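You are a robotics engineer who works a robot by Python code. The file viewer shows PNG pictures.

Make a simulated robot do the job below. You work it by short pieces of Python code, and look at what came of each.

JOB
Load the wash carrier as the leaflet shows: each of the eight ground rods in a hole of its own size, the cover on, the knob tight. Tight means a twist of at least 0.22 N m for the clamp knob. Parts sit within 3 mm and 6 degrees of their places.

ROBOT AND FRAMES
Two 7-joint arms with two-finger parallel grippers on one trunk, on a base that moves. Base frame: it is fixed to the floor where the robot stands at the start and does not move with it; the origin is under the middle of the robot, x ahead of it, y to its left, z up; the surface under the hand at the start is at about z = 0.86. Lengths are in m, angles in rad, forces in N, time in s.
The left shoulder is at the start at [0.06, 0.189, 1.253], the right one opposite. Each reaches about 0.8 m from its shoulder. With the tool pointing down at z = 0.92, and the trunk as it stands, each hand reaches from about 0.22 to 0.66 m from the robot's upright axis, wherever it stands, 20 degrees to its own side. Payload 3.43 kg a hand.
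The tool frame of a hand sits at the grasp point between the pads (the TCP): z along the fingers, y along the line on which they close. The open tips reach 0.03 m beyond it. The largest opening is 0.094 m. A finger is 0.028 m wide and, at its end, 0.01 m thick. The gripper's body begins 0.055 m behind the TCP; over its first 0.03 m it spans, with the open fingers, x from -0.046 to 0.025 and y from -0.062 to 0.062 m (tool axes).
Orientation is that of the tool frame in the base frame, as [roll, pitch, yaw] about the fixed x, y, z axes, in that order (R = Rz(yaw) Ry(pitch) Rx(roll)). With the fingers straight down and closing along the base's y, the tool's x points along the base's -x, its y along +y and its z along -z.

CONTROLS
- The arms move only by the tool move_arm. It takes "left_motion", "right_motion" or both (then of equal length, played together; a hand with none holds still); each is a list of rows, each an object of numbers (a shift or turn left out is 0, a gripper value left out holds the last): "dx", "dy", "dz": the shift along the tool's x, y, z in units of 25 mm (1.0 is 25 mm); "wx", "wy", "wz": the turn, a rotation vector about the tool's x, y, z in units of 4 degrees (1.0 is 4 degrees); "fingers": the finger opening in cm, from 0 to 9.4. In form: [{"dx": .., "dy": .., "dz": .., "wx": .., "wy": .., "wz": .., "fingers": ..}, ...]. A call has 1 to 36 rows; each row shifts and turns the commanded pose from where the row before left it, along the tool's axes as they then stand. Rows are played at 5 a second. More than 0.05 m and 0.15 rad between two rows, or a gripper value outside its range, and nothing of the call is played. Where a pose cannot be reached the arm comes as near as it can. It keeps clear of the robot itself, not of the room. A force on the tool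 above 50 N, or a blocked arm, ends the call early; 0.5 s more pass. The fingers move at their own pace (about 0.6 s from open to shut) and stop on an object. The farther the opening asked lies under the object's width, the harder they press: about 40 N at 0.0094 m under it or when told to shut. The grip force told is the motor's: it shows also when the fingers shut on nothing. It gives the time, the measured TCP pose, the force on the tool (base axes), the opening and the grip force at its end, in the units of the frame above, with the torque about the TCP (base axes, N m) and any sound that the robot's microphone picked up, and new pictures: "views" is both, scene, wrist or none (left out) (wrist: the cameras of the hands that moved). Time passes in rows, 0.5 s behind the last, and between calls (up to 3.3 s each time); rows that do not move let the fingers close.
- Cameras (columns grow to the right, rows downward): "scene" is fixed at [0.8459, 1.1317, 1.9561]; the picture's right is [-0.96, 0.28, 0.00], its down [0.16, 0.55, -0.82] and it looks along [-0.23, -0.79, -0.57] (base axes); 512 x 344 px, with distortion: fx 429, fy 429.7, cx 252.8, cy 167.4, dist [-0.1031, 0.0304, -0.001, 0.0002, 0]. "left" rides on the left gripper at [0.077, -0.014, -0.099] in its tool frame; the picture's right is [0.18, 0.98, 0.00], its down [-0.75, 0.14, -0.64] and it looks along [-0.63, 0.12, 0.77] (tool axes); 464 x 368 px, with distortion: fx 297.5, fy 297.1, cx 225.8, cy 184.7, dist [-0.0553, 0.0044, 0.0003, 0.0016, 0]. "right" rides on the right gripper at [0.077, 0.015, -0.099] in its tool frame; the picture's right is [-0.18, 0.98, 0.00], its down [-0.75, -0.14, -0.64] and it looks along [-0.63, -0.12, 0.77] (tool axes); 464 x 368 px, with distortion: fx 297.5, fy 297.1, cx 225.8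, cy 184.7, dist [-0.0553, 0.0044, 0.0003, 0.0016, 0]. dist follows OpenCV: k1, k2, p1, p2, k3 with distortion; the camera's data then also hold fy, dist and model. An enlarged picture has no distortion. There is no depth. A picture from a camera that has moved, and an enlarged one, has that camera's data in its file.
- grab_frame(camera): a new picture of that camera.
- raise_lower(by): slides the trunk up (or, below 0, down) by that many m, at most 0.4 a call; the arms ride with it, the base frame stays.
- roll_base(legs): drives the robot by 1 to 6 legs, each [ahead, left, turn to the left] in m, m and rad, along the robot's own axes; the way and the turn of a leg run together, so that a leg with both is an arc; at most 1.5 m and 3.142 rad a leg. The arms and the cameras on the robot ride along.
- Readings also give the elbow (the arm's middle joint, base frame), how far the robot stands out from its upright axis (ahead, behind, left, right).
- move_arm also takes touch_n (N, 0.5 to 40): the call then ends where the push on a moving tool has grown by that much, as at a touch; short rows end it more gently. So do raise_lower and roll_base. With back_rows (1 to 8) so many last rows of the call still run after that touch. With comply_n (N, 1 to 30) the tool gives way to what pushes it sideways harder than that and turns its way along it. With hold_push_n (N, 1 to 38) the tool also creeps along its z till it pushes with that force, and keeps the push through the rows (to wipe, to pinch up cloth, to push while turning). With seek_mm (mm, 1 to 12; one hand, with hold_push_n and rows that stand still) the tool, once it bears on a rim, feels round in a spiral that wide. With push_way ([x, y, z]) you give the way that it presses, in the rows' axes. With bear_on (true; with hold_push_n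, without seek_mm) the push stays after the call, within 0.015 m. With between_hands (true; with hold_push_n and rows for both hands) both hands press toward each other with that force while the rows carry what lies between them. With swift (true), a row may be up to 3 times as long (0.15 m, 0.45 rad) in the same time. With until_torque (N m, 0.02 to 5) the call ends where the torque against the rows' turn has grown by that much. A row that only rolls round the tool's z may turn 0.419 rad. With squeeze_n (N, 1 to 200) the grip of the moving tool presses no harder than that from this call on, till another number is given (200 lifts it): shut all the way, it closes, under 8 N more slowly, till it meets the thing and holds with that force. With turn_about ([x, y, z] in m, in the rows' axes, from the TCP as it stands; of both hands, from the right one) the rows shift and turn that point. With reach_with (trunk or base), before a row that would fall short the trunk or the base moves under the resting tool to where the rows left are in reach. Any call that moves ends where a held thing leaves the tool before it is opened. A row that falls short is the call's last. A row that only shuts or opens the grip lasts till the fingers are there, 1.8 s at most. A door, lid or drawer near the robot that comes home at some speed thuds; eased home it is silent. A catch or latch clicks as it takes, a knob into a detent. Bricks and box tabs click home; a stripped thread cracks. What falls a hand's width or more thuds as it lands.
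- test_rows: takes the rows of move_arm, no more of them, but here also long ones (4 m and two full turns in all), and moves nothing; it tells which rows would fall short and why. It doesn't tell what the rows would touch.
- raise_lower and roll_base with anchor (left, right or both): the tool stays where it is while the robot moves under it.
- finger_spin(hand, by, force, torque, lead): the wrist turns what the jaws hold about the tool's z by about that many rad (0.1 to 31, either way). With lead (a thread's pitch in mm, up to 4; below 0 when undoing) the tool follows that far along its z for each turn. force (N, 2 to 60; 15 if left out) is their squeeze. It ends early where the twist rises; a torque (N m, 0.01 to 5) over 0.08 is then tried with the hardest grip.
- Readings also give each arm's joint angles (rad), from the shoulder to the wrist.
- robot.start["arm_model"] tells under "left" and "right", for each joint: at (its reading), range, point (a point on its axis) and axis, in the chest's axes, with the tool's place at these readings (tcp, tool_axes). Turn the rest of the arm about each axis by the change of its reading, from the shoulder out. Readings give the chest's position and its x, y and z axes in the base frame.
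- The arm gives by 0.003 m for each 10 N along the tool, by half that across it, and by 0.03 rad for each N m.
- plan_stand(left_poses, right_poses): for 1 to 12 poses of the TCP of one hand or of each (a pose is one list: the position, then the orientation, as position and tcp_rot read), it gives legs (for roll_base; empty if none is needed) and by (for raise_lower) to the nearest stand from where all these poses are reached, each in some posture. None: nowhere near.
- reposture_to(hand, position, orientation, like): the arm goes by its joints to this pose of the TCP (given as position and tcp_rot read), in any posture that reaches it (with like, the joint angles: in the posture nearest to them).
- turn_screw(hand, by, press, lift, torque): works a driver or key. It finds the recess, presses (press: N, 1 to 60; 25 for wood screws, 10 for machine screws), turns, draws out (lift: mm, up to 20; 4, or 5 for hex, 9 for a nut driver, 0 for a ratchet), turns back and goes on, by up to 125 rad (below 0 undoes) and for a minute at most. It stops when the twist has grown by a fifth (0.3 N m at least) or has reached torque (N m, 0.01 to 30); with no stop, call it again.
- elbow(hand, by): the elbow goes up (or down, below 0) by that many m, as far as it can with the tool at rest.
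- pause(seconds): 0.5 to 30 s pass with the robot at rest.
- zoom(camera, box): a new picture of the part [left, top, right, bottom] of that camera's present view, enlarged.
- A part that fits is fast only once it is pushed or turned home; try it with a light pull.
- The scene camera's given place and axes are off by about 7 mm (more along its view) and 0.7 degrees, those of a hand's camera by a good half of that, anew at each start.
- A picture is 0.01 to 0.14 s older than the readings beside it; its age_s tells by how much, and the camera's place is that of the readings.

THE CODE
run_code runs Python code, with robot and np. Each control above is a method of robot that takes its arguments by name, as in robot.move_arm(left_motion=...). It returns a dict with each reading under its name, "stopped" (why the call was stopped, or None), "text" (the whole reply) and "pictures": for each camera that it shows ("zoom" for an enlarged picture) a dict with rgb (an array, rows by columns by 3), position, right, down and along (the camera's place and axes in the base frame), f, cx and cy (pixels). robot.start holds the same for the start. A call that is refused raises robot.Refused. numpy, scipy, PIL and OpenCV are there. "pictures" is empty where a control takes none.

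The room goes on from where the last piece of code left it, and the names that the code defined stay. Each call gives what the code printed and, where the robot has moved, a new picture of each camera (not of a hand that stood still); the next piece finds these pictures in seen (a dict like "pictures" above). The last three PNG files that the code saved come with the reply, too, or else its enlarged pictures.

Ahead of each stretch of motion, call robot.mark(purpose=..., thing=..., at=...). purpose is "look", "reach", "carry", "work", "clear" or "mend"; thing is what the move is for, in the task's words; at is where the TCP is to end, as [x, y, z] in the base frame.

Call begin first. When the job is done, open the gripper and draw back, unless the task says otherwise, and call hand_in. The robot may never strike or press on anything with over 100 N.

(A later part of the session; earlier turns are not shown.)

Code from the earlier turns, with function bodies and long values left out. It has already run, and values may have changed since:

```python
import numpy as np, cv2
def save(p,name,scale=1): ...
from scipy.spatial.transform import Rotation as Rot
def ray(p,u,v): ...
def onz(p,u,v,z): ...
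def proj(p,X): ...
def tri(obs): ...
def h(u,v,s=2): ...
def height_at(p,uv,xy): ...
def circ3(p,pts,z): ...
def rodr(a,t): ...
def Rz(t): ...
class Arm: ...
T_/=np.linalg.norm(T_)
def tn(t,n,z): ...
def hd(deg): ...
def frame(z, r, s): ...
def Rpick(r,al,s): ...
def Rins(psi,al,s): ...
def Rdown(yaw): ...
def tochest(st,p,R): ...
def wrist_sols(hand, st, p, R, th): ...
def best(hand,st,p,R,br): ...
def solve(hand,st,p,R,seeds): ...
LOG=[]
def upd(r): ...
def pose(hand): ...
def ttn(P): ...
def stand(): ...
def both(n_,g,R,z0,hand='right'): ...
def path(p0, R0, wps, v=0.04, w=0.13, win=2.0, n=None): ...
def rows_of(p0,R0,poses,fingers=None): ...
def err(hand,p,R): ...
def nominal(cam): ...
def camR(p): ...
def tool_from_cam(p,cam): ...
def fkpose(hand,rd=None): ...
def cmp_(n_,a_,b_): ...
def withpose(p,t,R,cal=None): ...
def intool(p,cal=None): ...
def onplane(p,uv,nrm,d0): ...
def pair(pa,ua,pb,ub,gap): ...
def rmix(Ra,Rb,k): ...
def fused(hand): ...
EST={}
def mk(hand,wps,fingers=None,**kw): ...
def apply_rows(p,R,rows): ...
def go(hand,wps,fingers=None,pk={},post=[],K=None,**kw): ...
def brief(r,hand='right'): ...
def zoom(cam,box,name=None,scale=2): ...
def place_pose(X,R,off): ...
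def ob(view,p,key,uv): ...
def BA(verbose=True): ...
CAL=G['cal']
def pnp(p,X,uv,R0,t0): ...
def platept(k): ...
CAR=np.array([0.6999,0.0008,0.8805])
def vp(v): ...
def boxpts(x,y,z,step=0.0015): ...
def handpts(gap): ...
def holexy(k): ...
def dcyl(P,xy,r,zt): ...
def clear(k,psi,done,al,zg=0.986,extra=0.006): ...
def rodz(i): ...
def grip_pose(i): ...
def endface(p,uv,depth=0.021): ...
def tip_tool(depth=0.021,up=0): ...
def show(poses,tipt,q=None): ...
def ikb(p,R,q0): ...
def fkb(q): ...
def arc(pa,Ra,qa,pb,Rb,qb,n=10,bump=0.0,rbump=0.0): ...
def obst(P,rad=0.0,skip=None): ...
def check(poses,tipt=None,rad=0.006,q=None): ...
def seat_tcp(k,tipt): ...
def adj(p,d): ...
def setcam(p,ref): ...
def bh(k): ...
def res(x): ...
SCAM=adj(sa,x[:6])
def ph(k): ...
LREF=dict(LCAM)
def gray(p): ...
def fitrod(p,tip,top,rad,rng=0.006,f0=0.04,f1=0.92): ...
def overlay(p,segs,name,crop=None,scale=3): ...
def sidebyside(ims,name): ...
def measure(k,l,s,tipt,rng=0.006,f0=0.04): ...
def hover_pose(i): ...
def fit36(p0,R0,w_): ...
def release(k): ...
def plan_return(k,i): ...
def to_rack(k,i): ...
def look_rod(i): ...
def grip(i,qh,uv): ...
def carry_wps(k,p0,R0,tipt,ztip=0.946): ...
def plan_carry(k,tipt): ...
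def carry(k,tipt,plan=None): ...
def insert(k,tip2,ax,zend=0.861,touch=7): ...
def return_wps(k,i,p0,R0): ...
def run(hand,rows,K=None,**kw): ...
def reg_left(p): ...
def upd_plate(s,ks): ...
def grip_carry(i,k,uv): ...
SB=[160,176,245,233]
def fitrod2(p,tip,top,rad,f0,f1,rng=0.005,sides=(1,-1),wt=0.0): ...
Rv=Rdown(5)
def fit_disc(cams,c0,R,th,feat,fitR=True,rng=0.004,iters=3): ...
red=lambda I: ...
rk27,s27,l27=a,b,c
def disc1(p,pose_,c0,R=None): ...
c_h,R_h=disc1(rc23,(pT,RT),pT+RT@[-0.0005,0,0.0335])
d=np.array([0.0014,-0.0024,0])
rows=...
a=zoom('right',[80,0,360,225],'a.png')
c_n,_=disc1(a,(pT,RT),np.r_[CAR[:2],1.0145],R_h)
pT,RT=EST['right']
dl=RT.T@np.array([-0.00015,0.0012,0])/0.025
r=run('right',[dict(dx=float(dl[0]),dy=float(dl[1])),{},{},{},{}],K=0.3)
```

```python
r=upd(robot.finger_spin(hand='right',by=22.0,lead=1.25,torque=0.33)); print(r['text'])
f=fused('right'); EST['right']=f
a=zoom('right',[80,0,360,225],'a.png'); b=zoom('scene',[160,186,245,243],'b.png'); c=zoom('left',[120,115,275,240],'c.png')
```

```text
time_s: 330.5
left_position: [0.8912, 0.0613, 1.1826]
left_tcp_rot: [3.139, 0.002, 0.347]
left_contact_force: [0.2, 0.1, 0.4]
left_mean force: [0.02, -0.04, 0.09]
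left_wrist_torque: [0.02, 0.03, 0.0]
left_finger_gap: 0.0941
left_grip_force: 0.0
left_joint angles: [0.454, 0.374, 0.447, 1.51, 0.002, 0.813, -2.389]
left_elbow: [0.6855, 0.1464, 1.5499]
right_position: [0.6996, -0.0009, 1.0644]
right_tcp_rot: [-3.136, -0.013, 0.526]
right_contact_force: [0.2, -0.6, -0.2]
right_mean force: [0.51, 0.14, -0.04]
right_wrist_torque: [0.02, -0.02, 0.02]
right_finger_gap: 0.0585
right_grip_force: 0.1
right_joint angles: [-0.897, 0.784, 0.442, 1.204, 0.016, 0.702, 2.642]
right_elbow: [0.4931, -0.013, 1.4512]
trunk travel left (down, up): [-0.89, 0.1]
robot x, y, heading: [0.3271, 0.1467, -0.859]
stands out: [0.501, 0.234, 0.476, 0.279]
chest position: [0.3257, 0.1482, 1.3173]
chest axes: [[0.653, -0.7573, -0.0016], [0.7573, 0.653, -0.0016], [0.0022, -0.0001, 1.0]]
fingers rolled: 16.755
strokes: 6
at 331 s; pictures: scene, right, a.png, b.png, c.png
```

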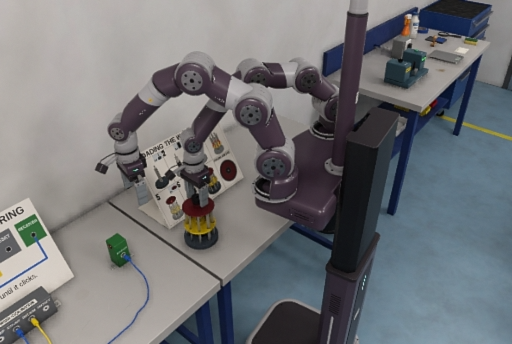

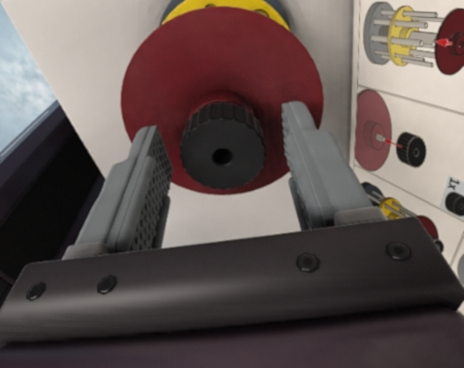

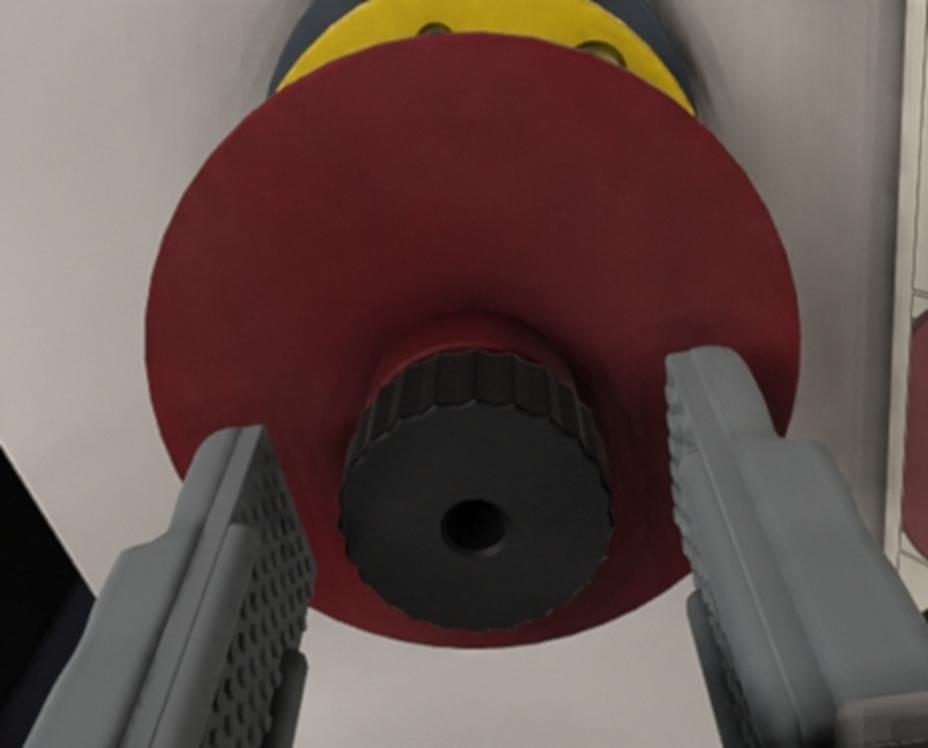

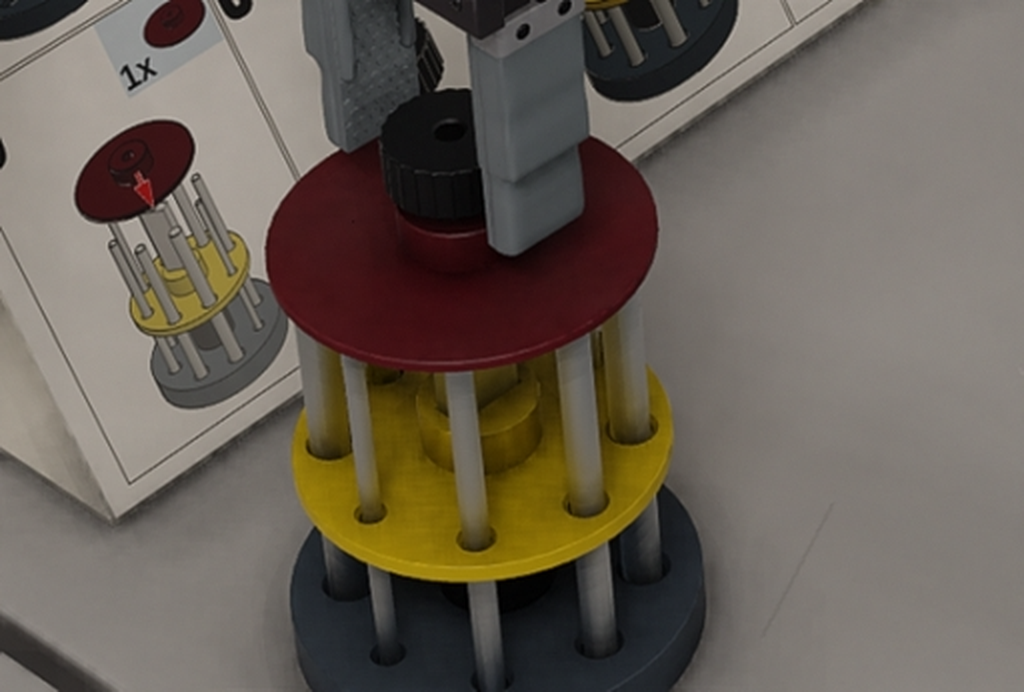

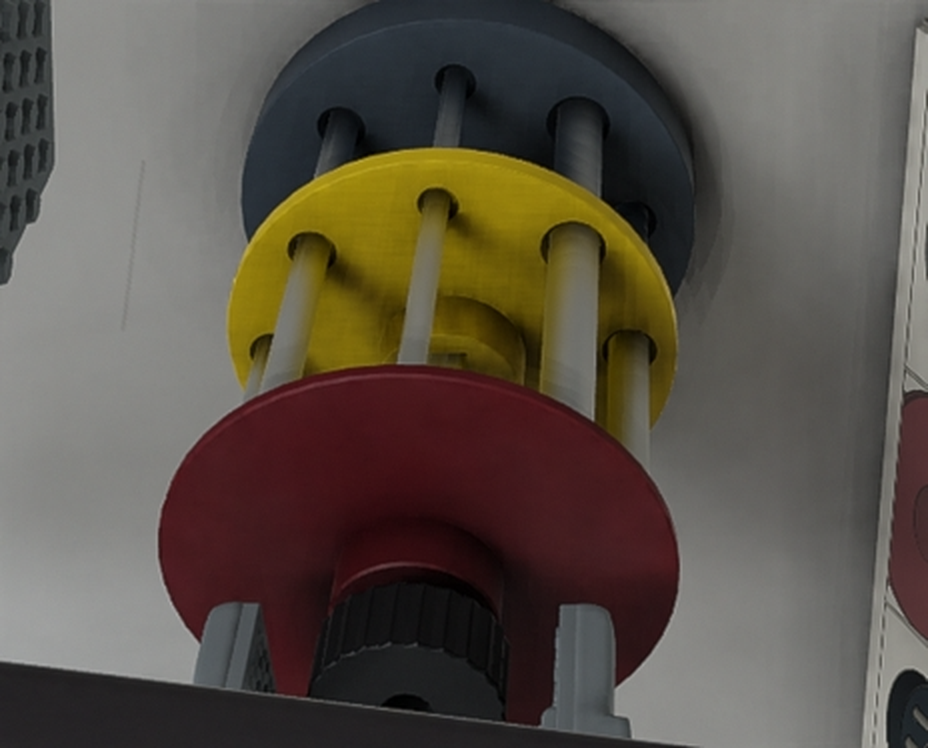

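```python
print(r['stopped'],[k for k in r if k not in LOG[0]])
sq=setcam(b,SCAM); q_=withpose(a,*EST['right'],CAL)
print('knob top now',height_at(sq,h(450,130),CAR[:2]),'before',height_at(setcam(s27,SCAM),h(448,240),CAR[:2]))
print('hub top',height_at(setcam(s27,SCAM),h(458,358),CAR[:2]+0.0176*hd(83)[:2]),'stud',height_at(setcam(s27,SCAM),h(453,288),CAR[:2]))
pT,RT=EST['right']; c_n,_=disc1(a,(pT,RT),np.r_[CAR[:2],1.0145],R_h); print('cover in tool',RT.T@(c_n-pT))
ct=intool(a,CAL)
for z in (0.012,0.0135,0.015): print(z,circ3(ct,[h(*v) for v in [(338,526),(614,525),(476,631),(476,403),(376,598),(574,600)]],z))
print(np.degrees(Rot.from_matrix(RT@Rdown(-150).T).as_rotvec()))
s29=zoom('scene',[185,190,213,209],'a.png')
```

```text
None ['left_mean force', 'right_mean force', 'fingers rolled', 'strokes', 'pictures']
knob top now [0.6998 0.0008 1.0527] before [0.6999 0.0008 1.0563]
hub top [0.7027 0.0182 1.0277] stud [0.6999 0.0008 1.0388]
57 0.25 [0.7009 0.0011 1.0142] 0.05523996172465909
cover in tool [ 0.0007 -0.0007  0.0495]
0.012 (array([ 0.0008, -0.0001]), np.float64(0.019612481834677002), np.float64(0.00030292706669247244))
0.0135 (array([-0.0002, -0.0003]), np.float64(0.01987443003580446), np.float64(0.00030697302073653607))
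0.015 (array([-0.0012, -0.0005]), np.float64(0.02013637823693192), np.float64(0.0003110189747805858))
[ 0.6427 -0.4806  0.1313]
at 331 s; pictures: a.png
```

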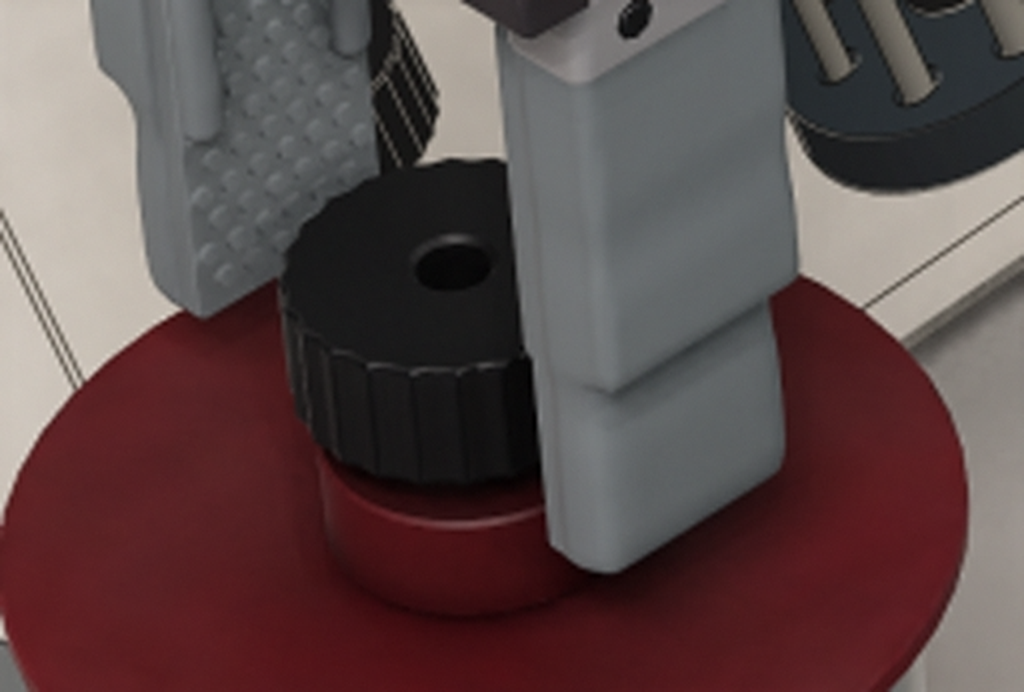

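```python
r=upd(robot.finger_spin(hand='right',by=12.0,lead=1.25,torque=0.33)); print(r['text'],r['stopped'])
f=fused('right'); EST['right']=f
a=zoom('right',[80,0,360,225],'a.png'); b=zoom('scene',[160,186,245,243],'b.png'); c=zoom('left',[120,115,275,240],'c.png')
```

```text
time_s: 377.1
left_position: [0.8913, 0.0615, 1.1826]
left_tcp_rot: [3.139, 0.002, 0.347]
left_contact_force: [0.8, 0.3, -0.2]
left_mean force: [0.02, -0.11, 0.01]
left_wrist_torque: [-0.02, -0.02, 0.02]
left_finger_gap: 0.0941
left_grip_force: 0.0
left_joint angles: [0.454, 0.372, 0.447, 1.51, 0.002, 0.813, -2.389]
left_elbow: [0.6855, 0.1464, 1.5499]
right_position: [0.6993, -0.0, 1.0638]
right_tcp_rot: [3.132, 0.0, 2.584]
right_contact_force: [0.5, 0.3, 0.4]
right_mean force: [0.29, -0.17, -0.25]
right_wrist_torque: [0.03, 0.01, 0.03]
right_finger_gap: 0.0595
right_grip_force: 0.1
right_joint angles: [-0.899, 0.782, 0.449, 1.199, 0.014, 0.705, 0.586]
right_elbow: [0.4929, -0.0126, 1.455]
trunk travel left (down, up): [-0.89, 0.1]
robot x, y, heading: [0.3271, 0.1467, -0.859]
stands out: [0.501, 0.234, 0.476, 0.279]
chest position: [0.3257, 0.1483, 1.3173]
chest axes: [[0.6531, -0.7573, -0.0015], [0.7573, 0.6531, -0.0017], [0.0022, 0.0, 1.0]]
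fingers rolled: 7.243
strokes: 5
stopped: the twist at the wrist rose to the torque asked for the twist at the wrist rose to the torque asked for
at 377 s; pictures: scene, right, a.png, b.png, c.png
```

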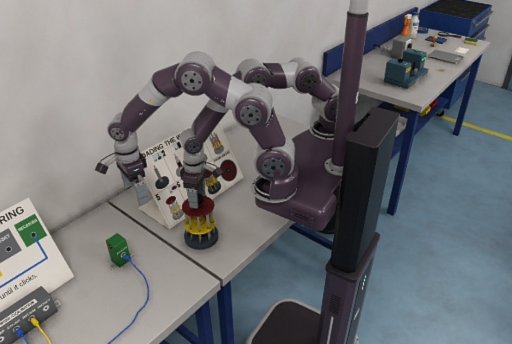

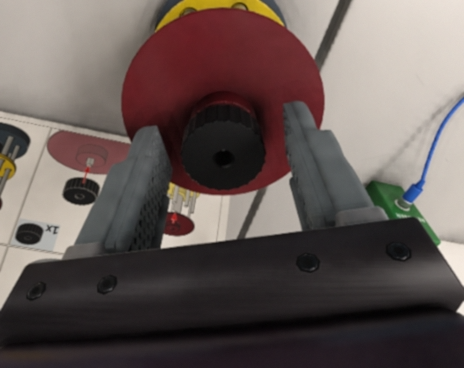

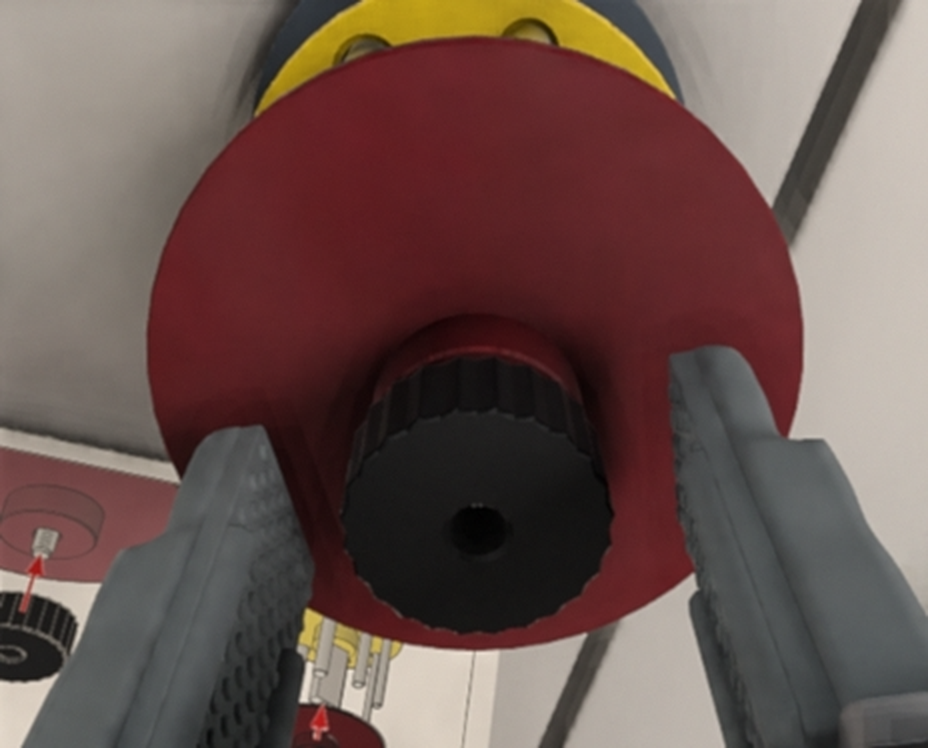

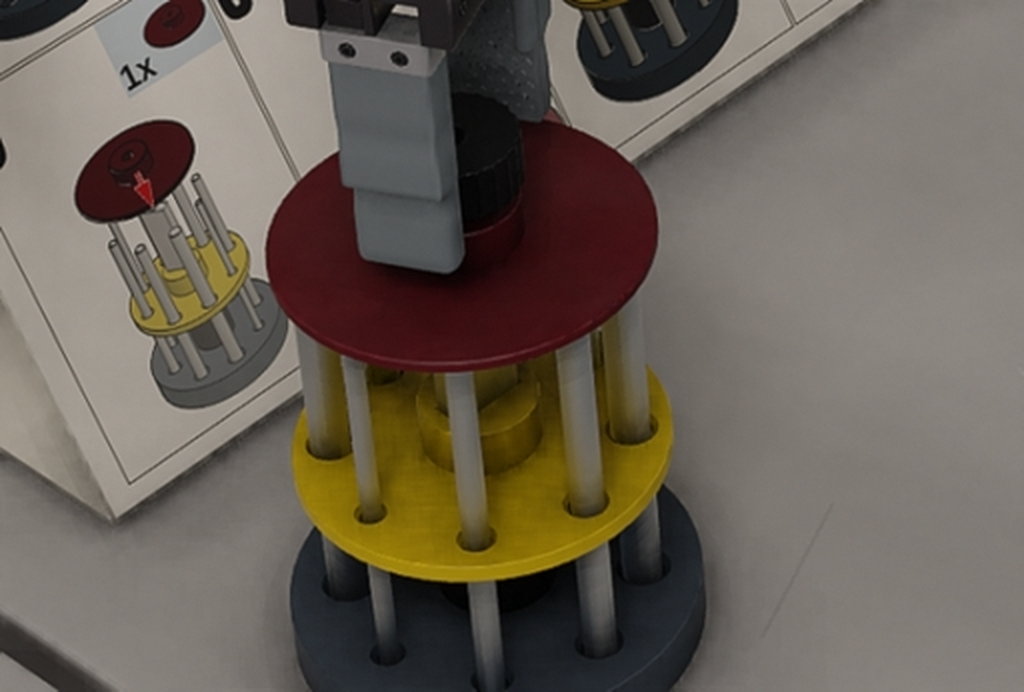

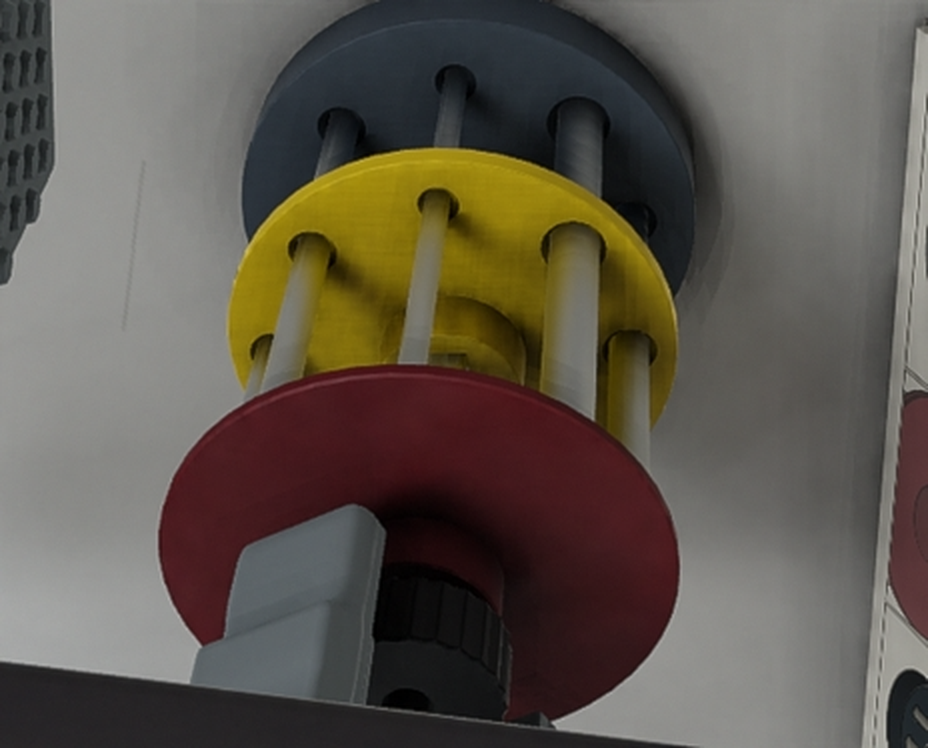

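```python
pT,RT=EST['right']
p2=pT+[0,0,0.06]-0.13*T_
robot.mark(purpose='clear',thing='clamp knob',at=[float(x) for x in p2])
rows=mk('right',[(pT+[0,0,0.05],RT,0.6),(p2,RT)],9.4,v=0.03); t_=robot.test_rows(right_motion=rows)['text']; print(t_); assert 'every row is in reach' in t_
r=run('right',rows)
a=zoom('scene',[152,187,252,255],'a.png'); c=zoom('left',[110,105,285,245],'c.png'); b=zoom('scene',[160,186,245,243],'b.png')
```

```text
every row is in reach
t 379.5 stop: None | pos [0.5895, -0.0679, 1.124] F [0.0, -0.3, 0.9] Tq [0.01, -0.01, 0.02] gap 0.0938 grip 0.0 q [-41, 18, 34, 95, 1, 32, 23] chest z 1.3173
   meas-pred [-0.15  2.61  0.1 ] [ 0.14  0.03 -0.01]
at 380 s; pictures: scene, right, a.png, c.png, b.png
```

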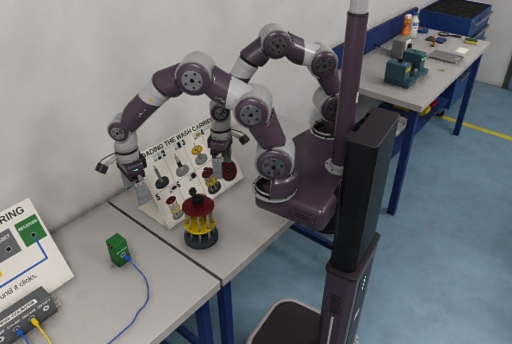

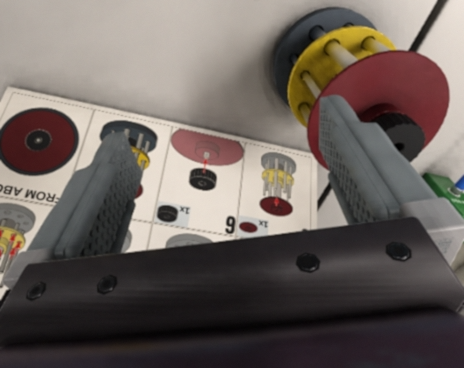

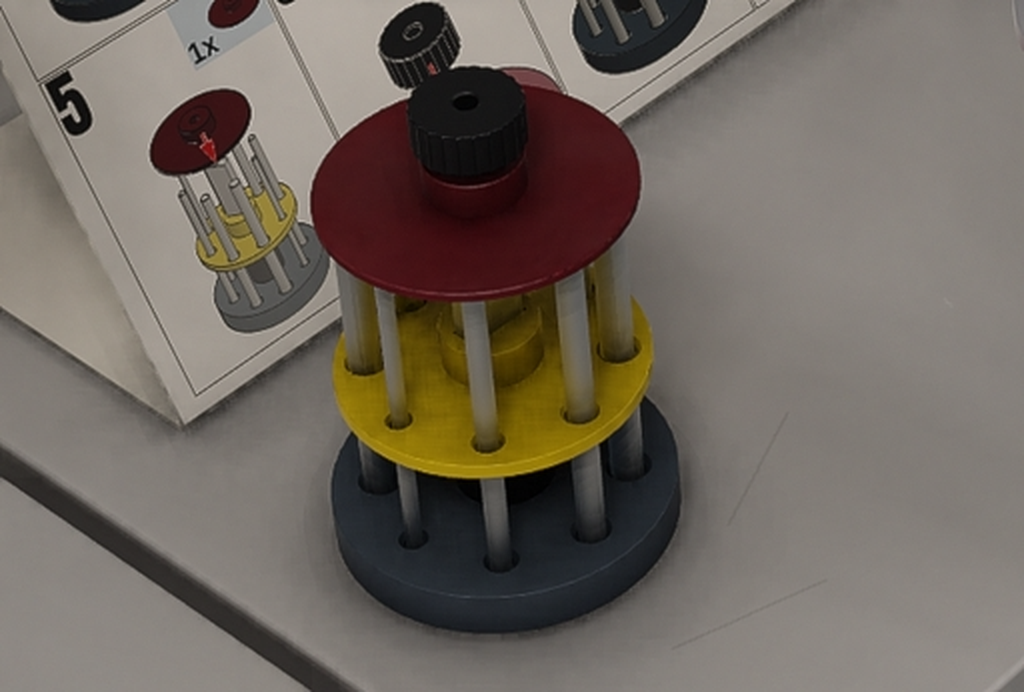

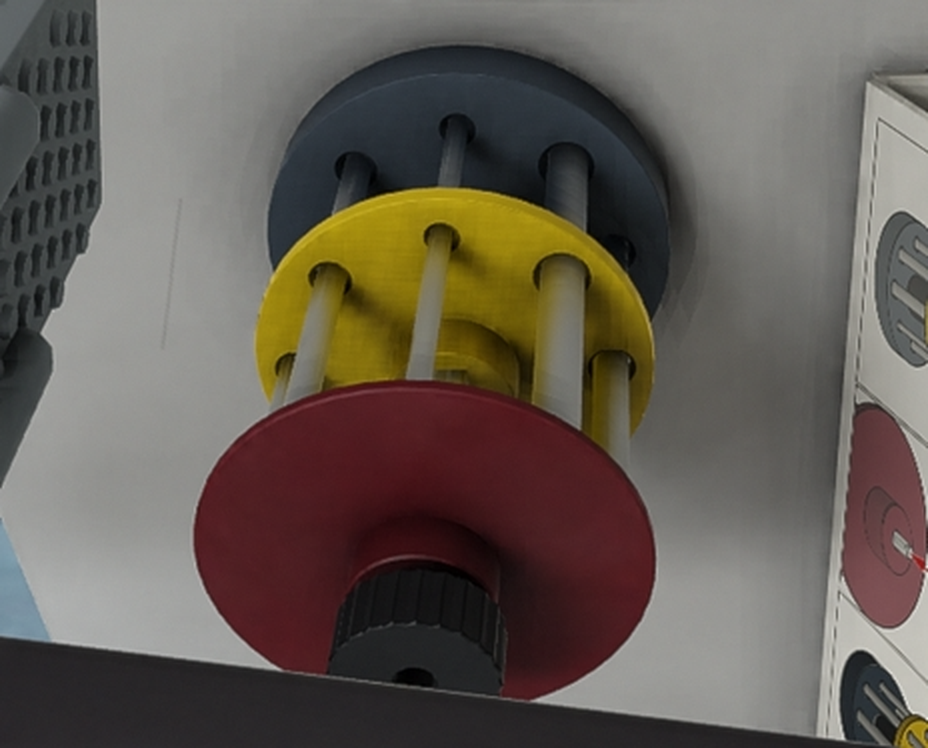

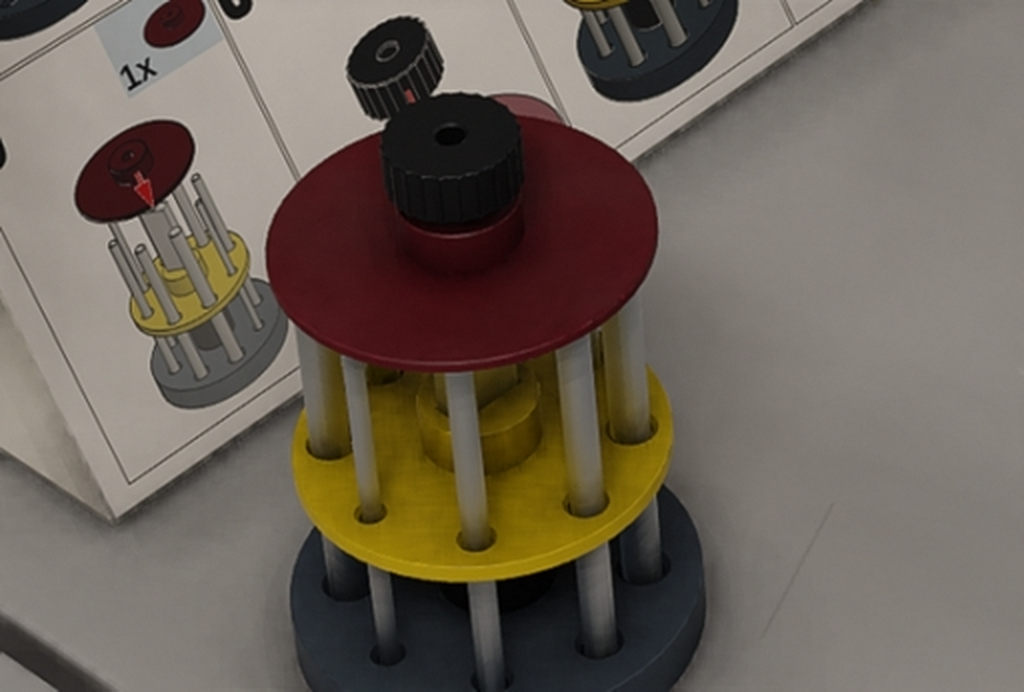

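```python
sq=setcam(b,SCAM)
print('knob top',height_at(sq,h(450,134),CAR[:2]),'hub top',height_at(sq,h(465,235),onz(sq,*h(465,235),1.029)[:2]))
print('cover',fit_disc([(sq,np.arange(-130,131,5)),(setcam(c,LREF),np.arange(-95,95,4))],np.r_[CAR[:2],1.0145],0.0552,0.0035,red))
a=zoom('right',[265,0,464,158],'a.png')
print([l_['text'] for l_ in LOG if 'sound' in l_['text'].lower() or 'heard' in l_['text'].lower()])
```

```text
knob top [0.7    0.0008 1.0513] hub top [0.701 0.019 1.029]
n 101 res 0.56 R 0.0554
cover [0.6997 0.0014 1.0151]
[]
at 380 s; pictures: a.png
```

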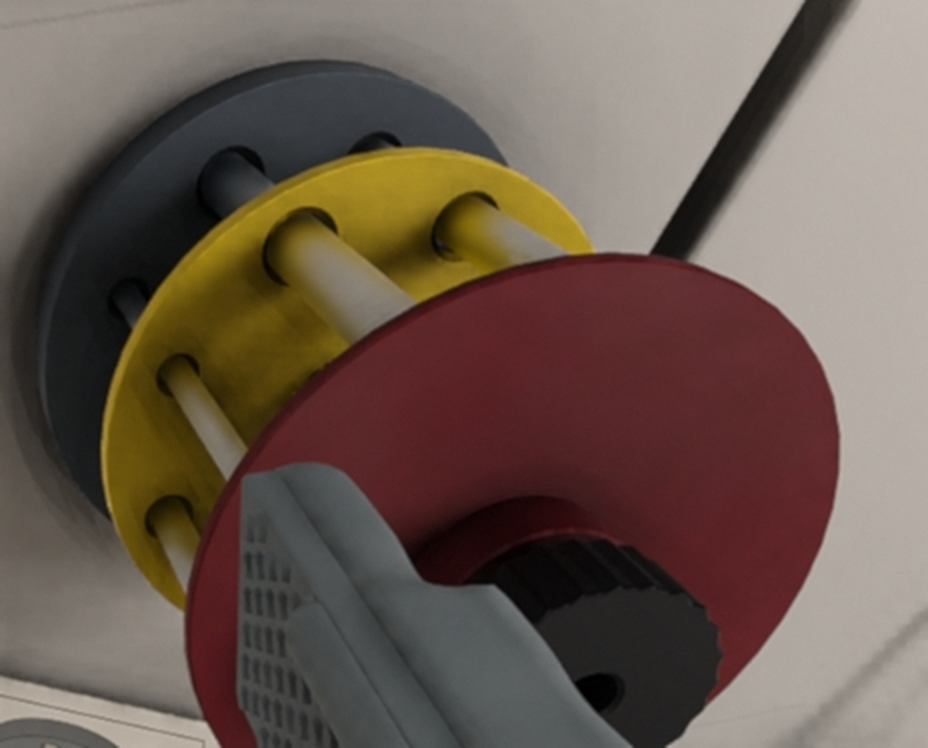

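Request:
hand_in()

```text
Handed in.
```

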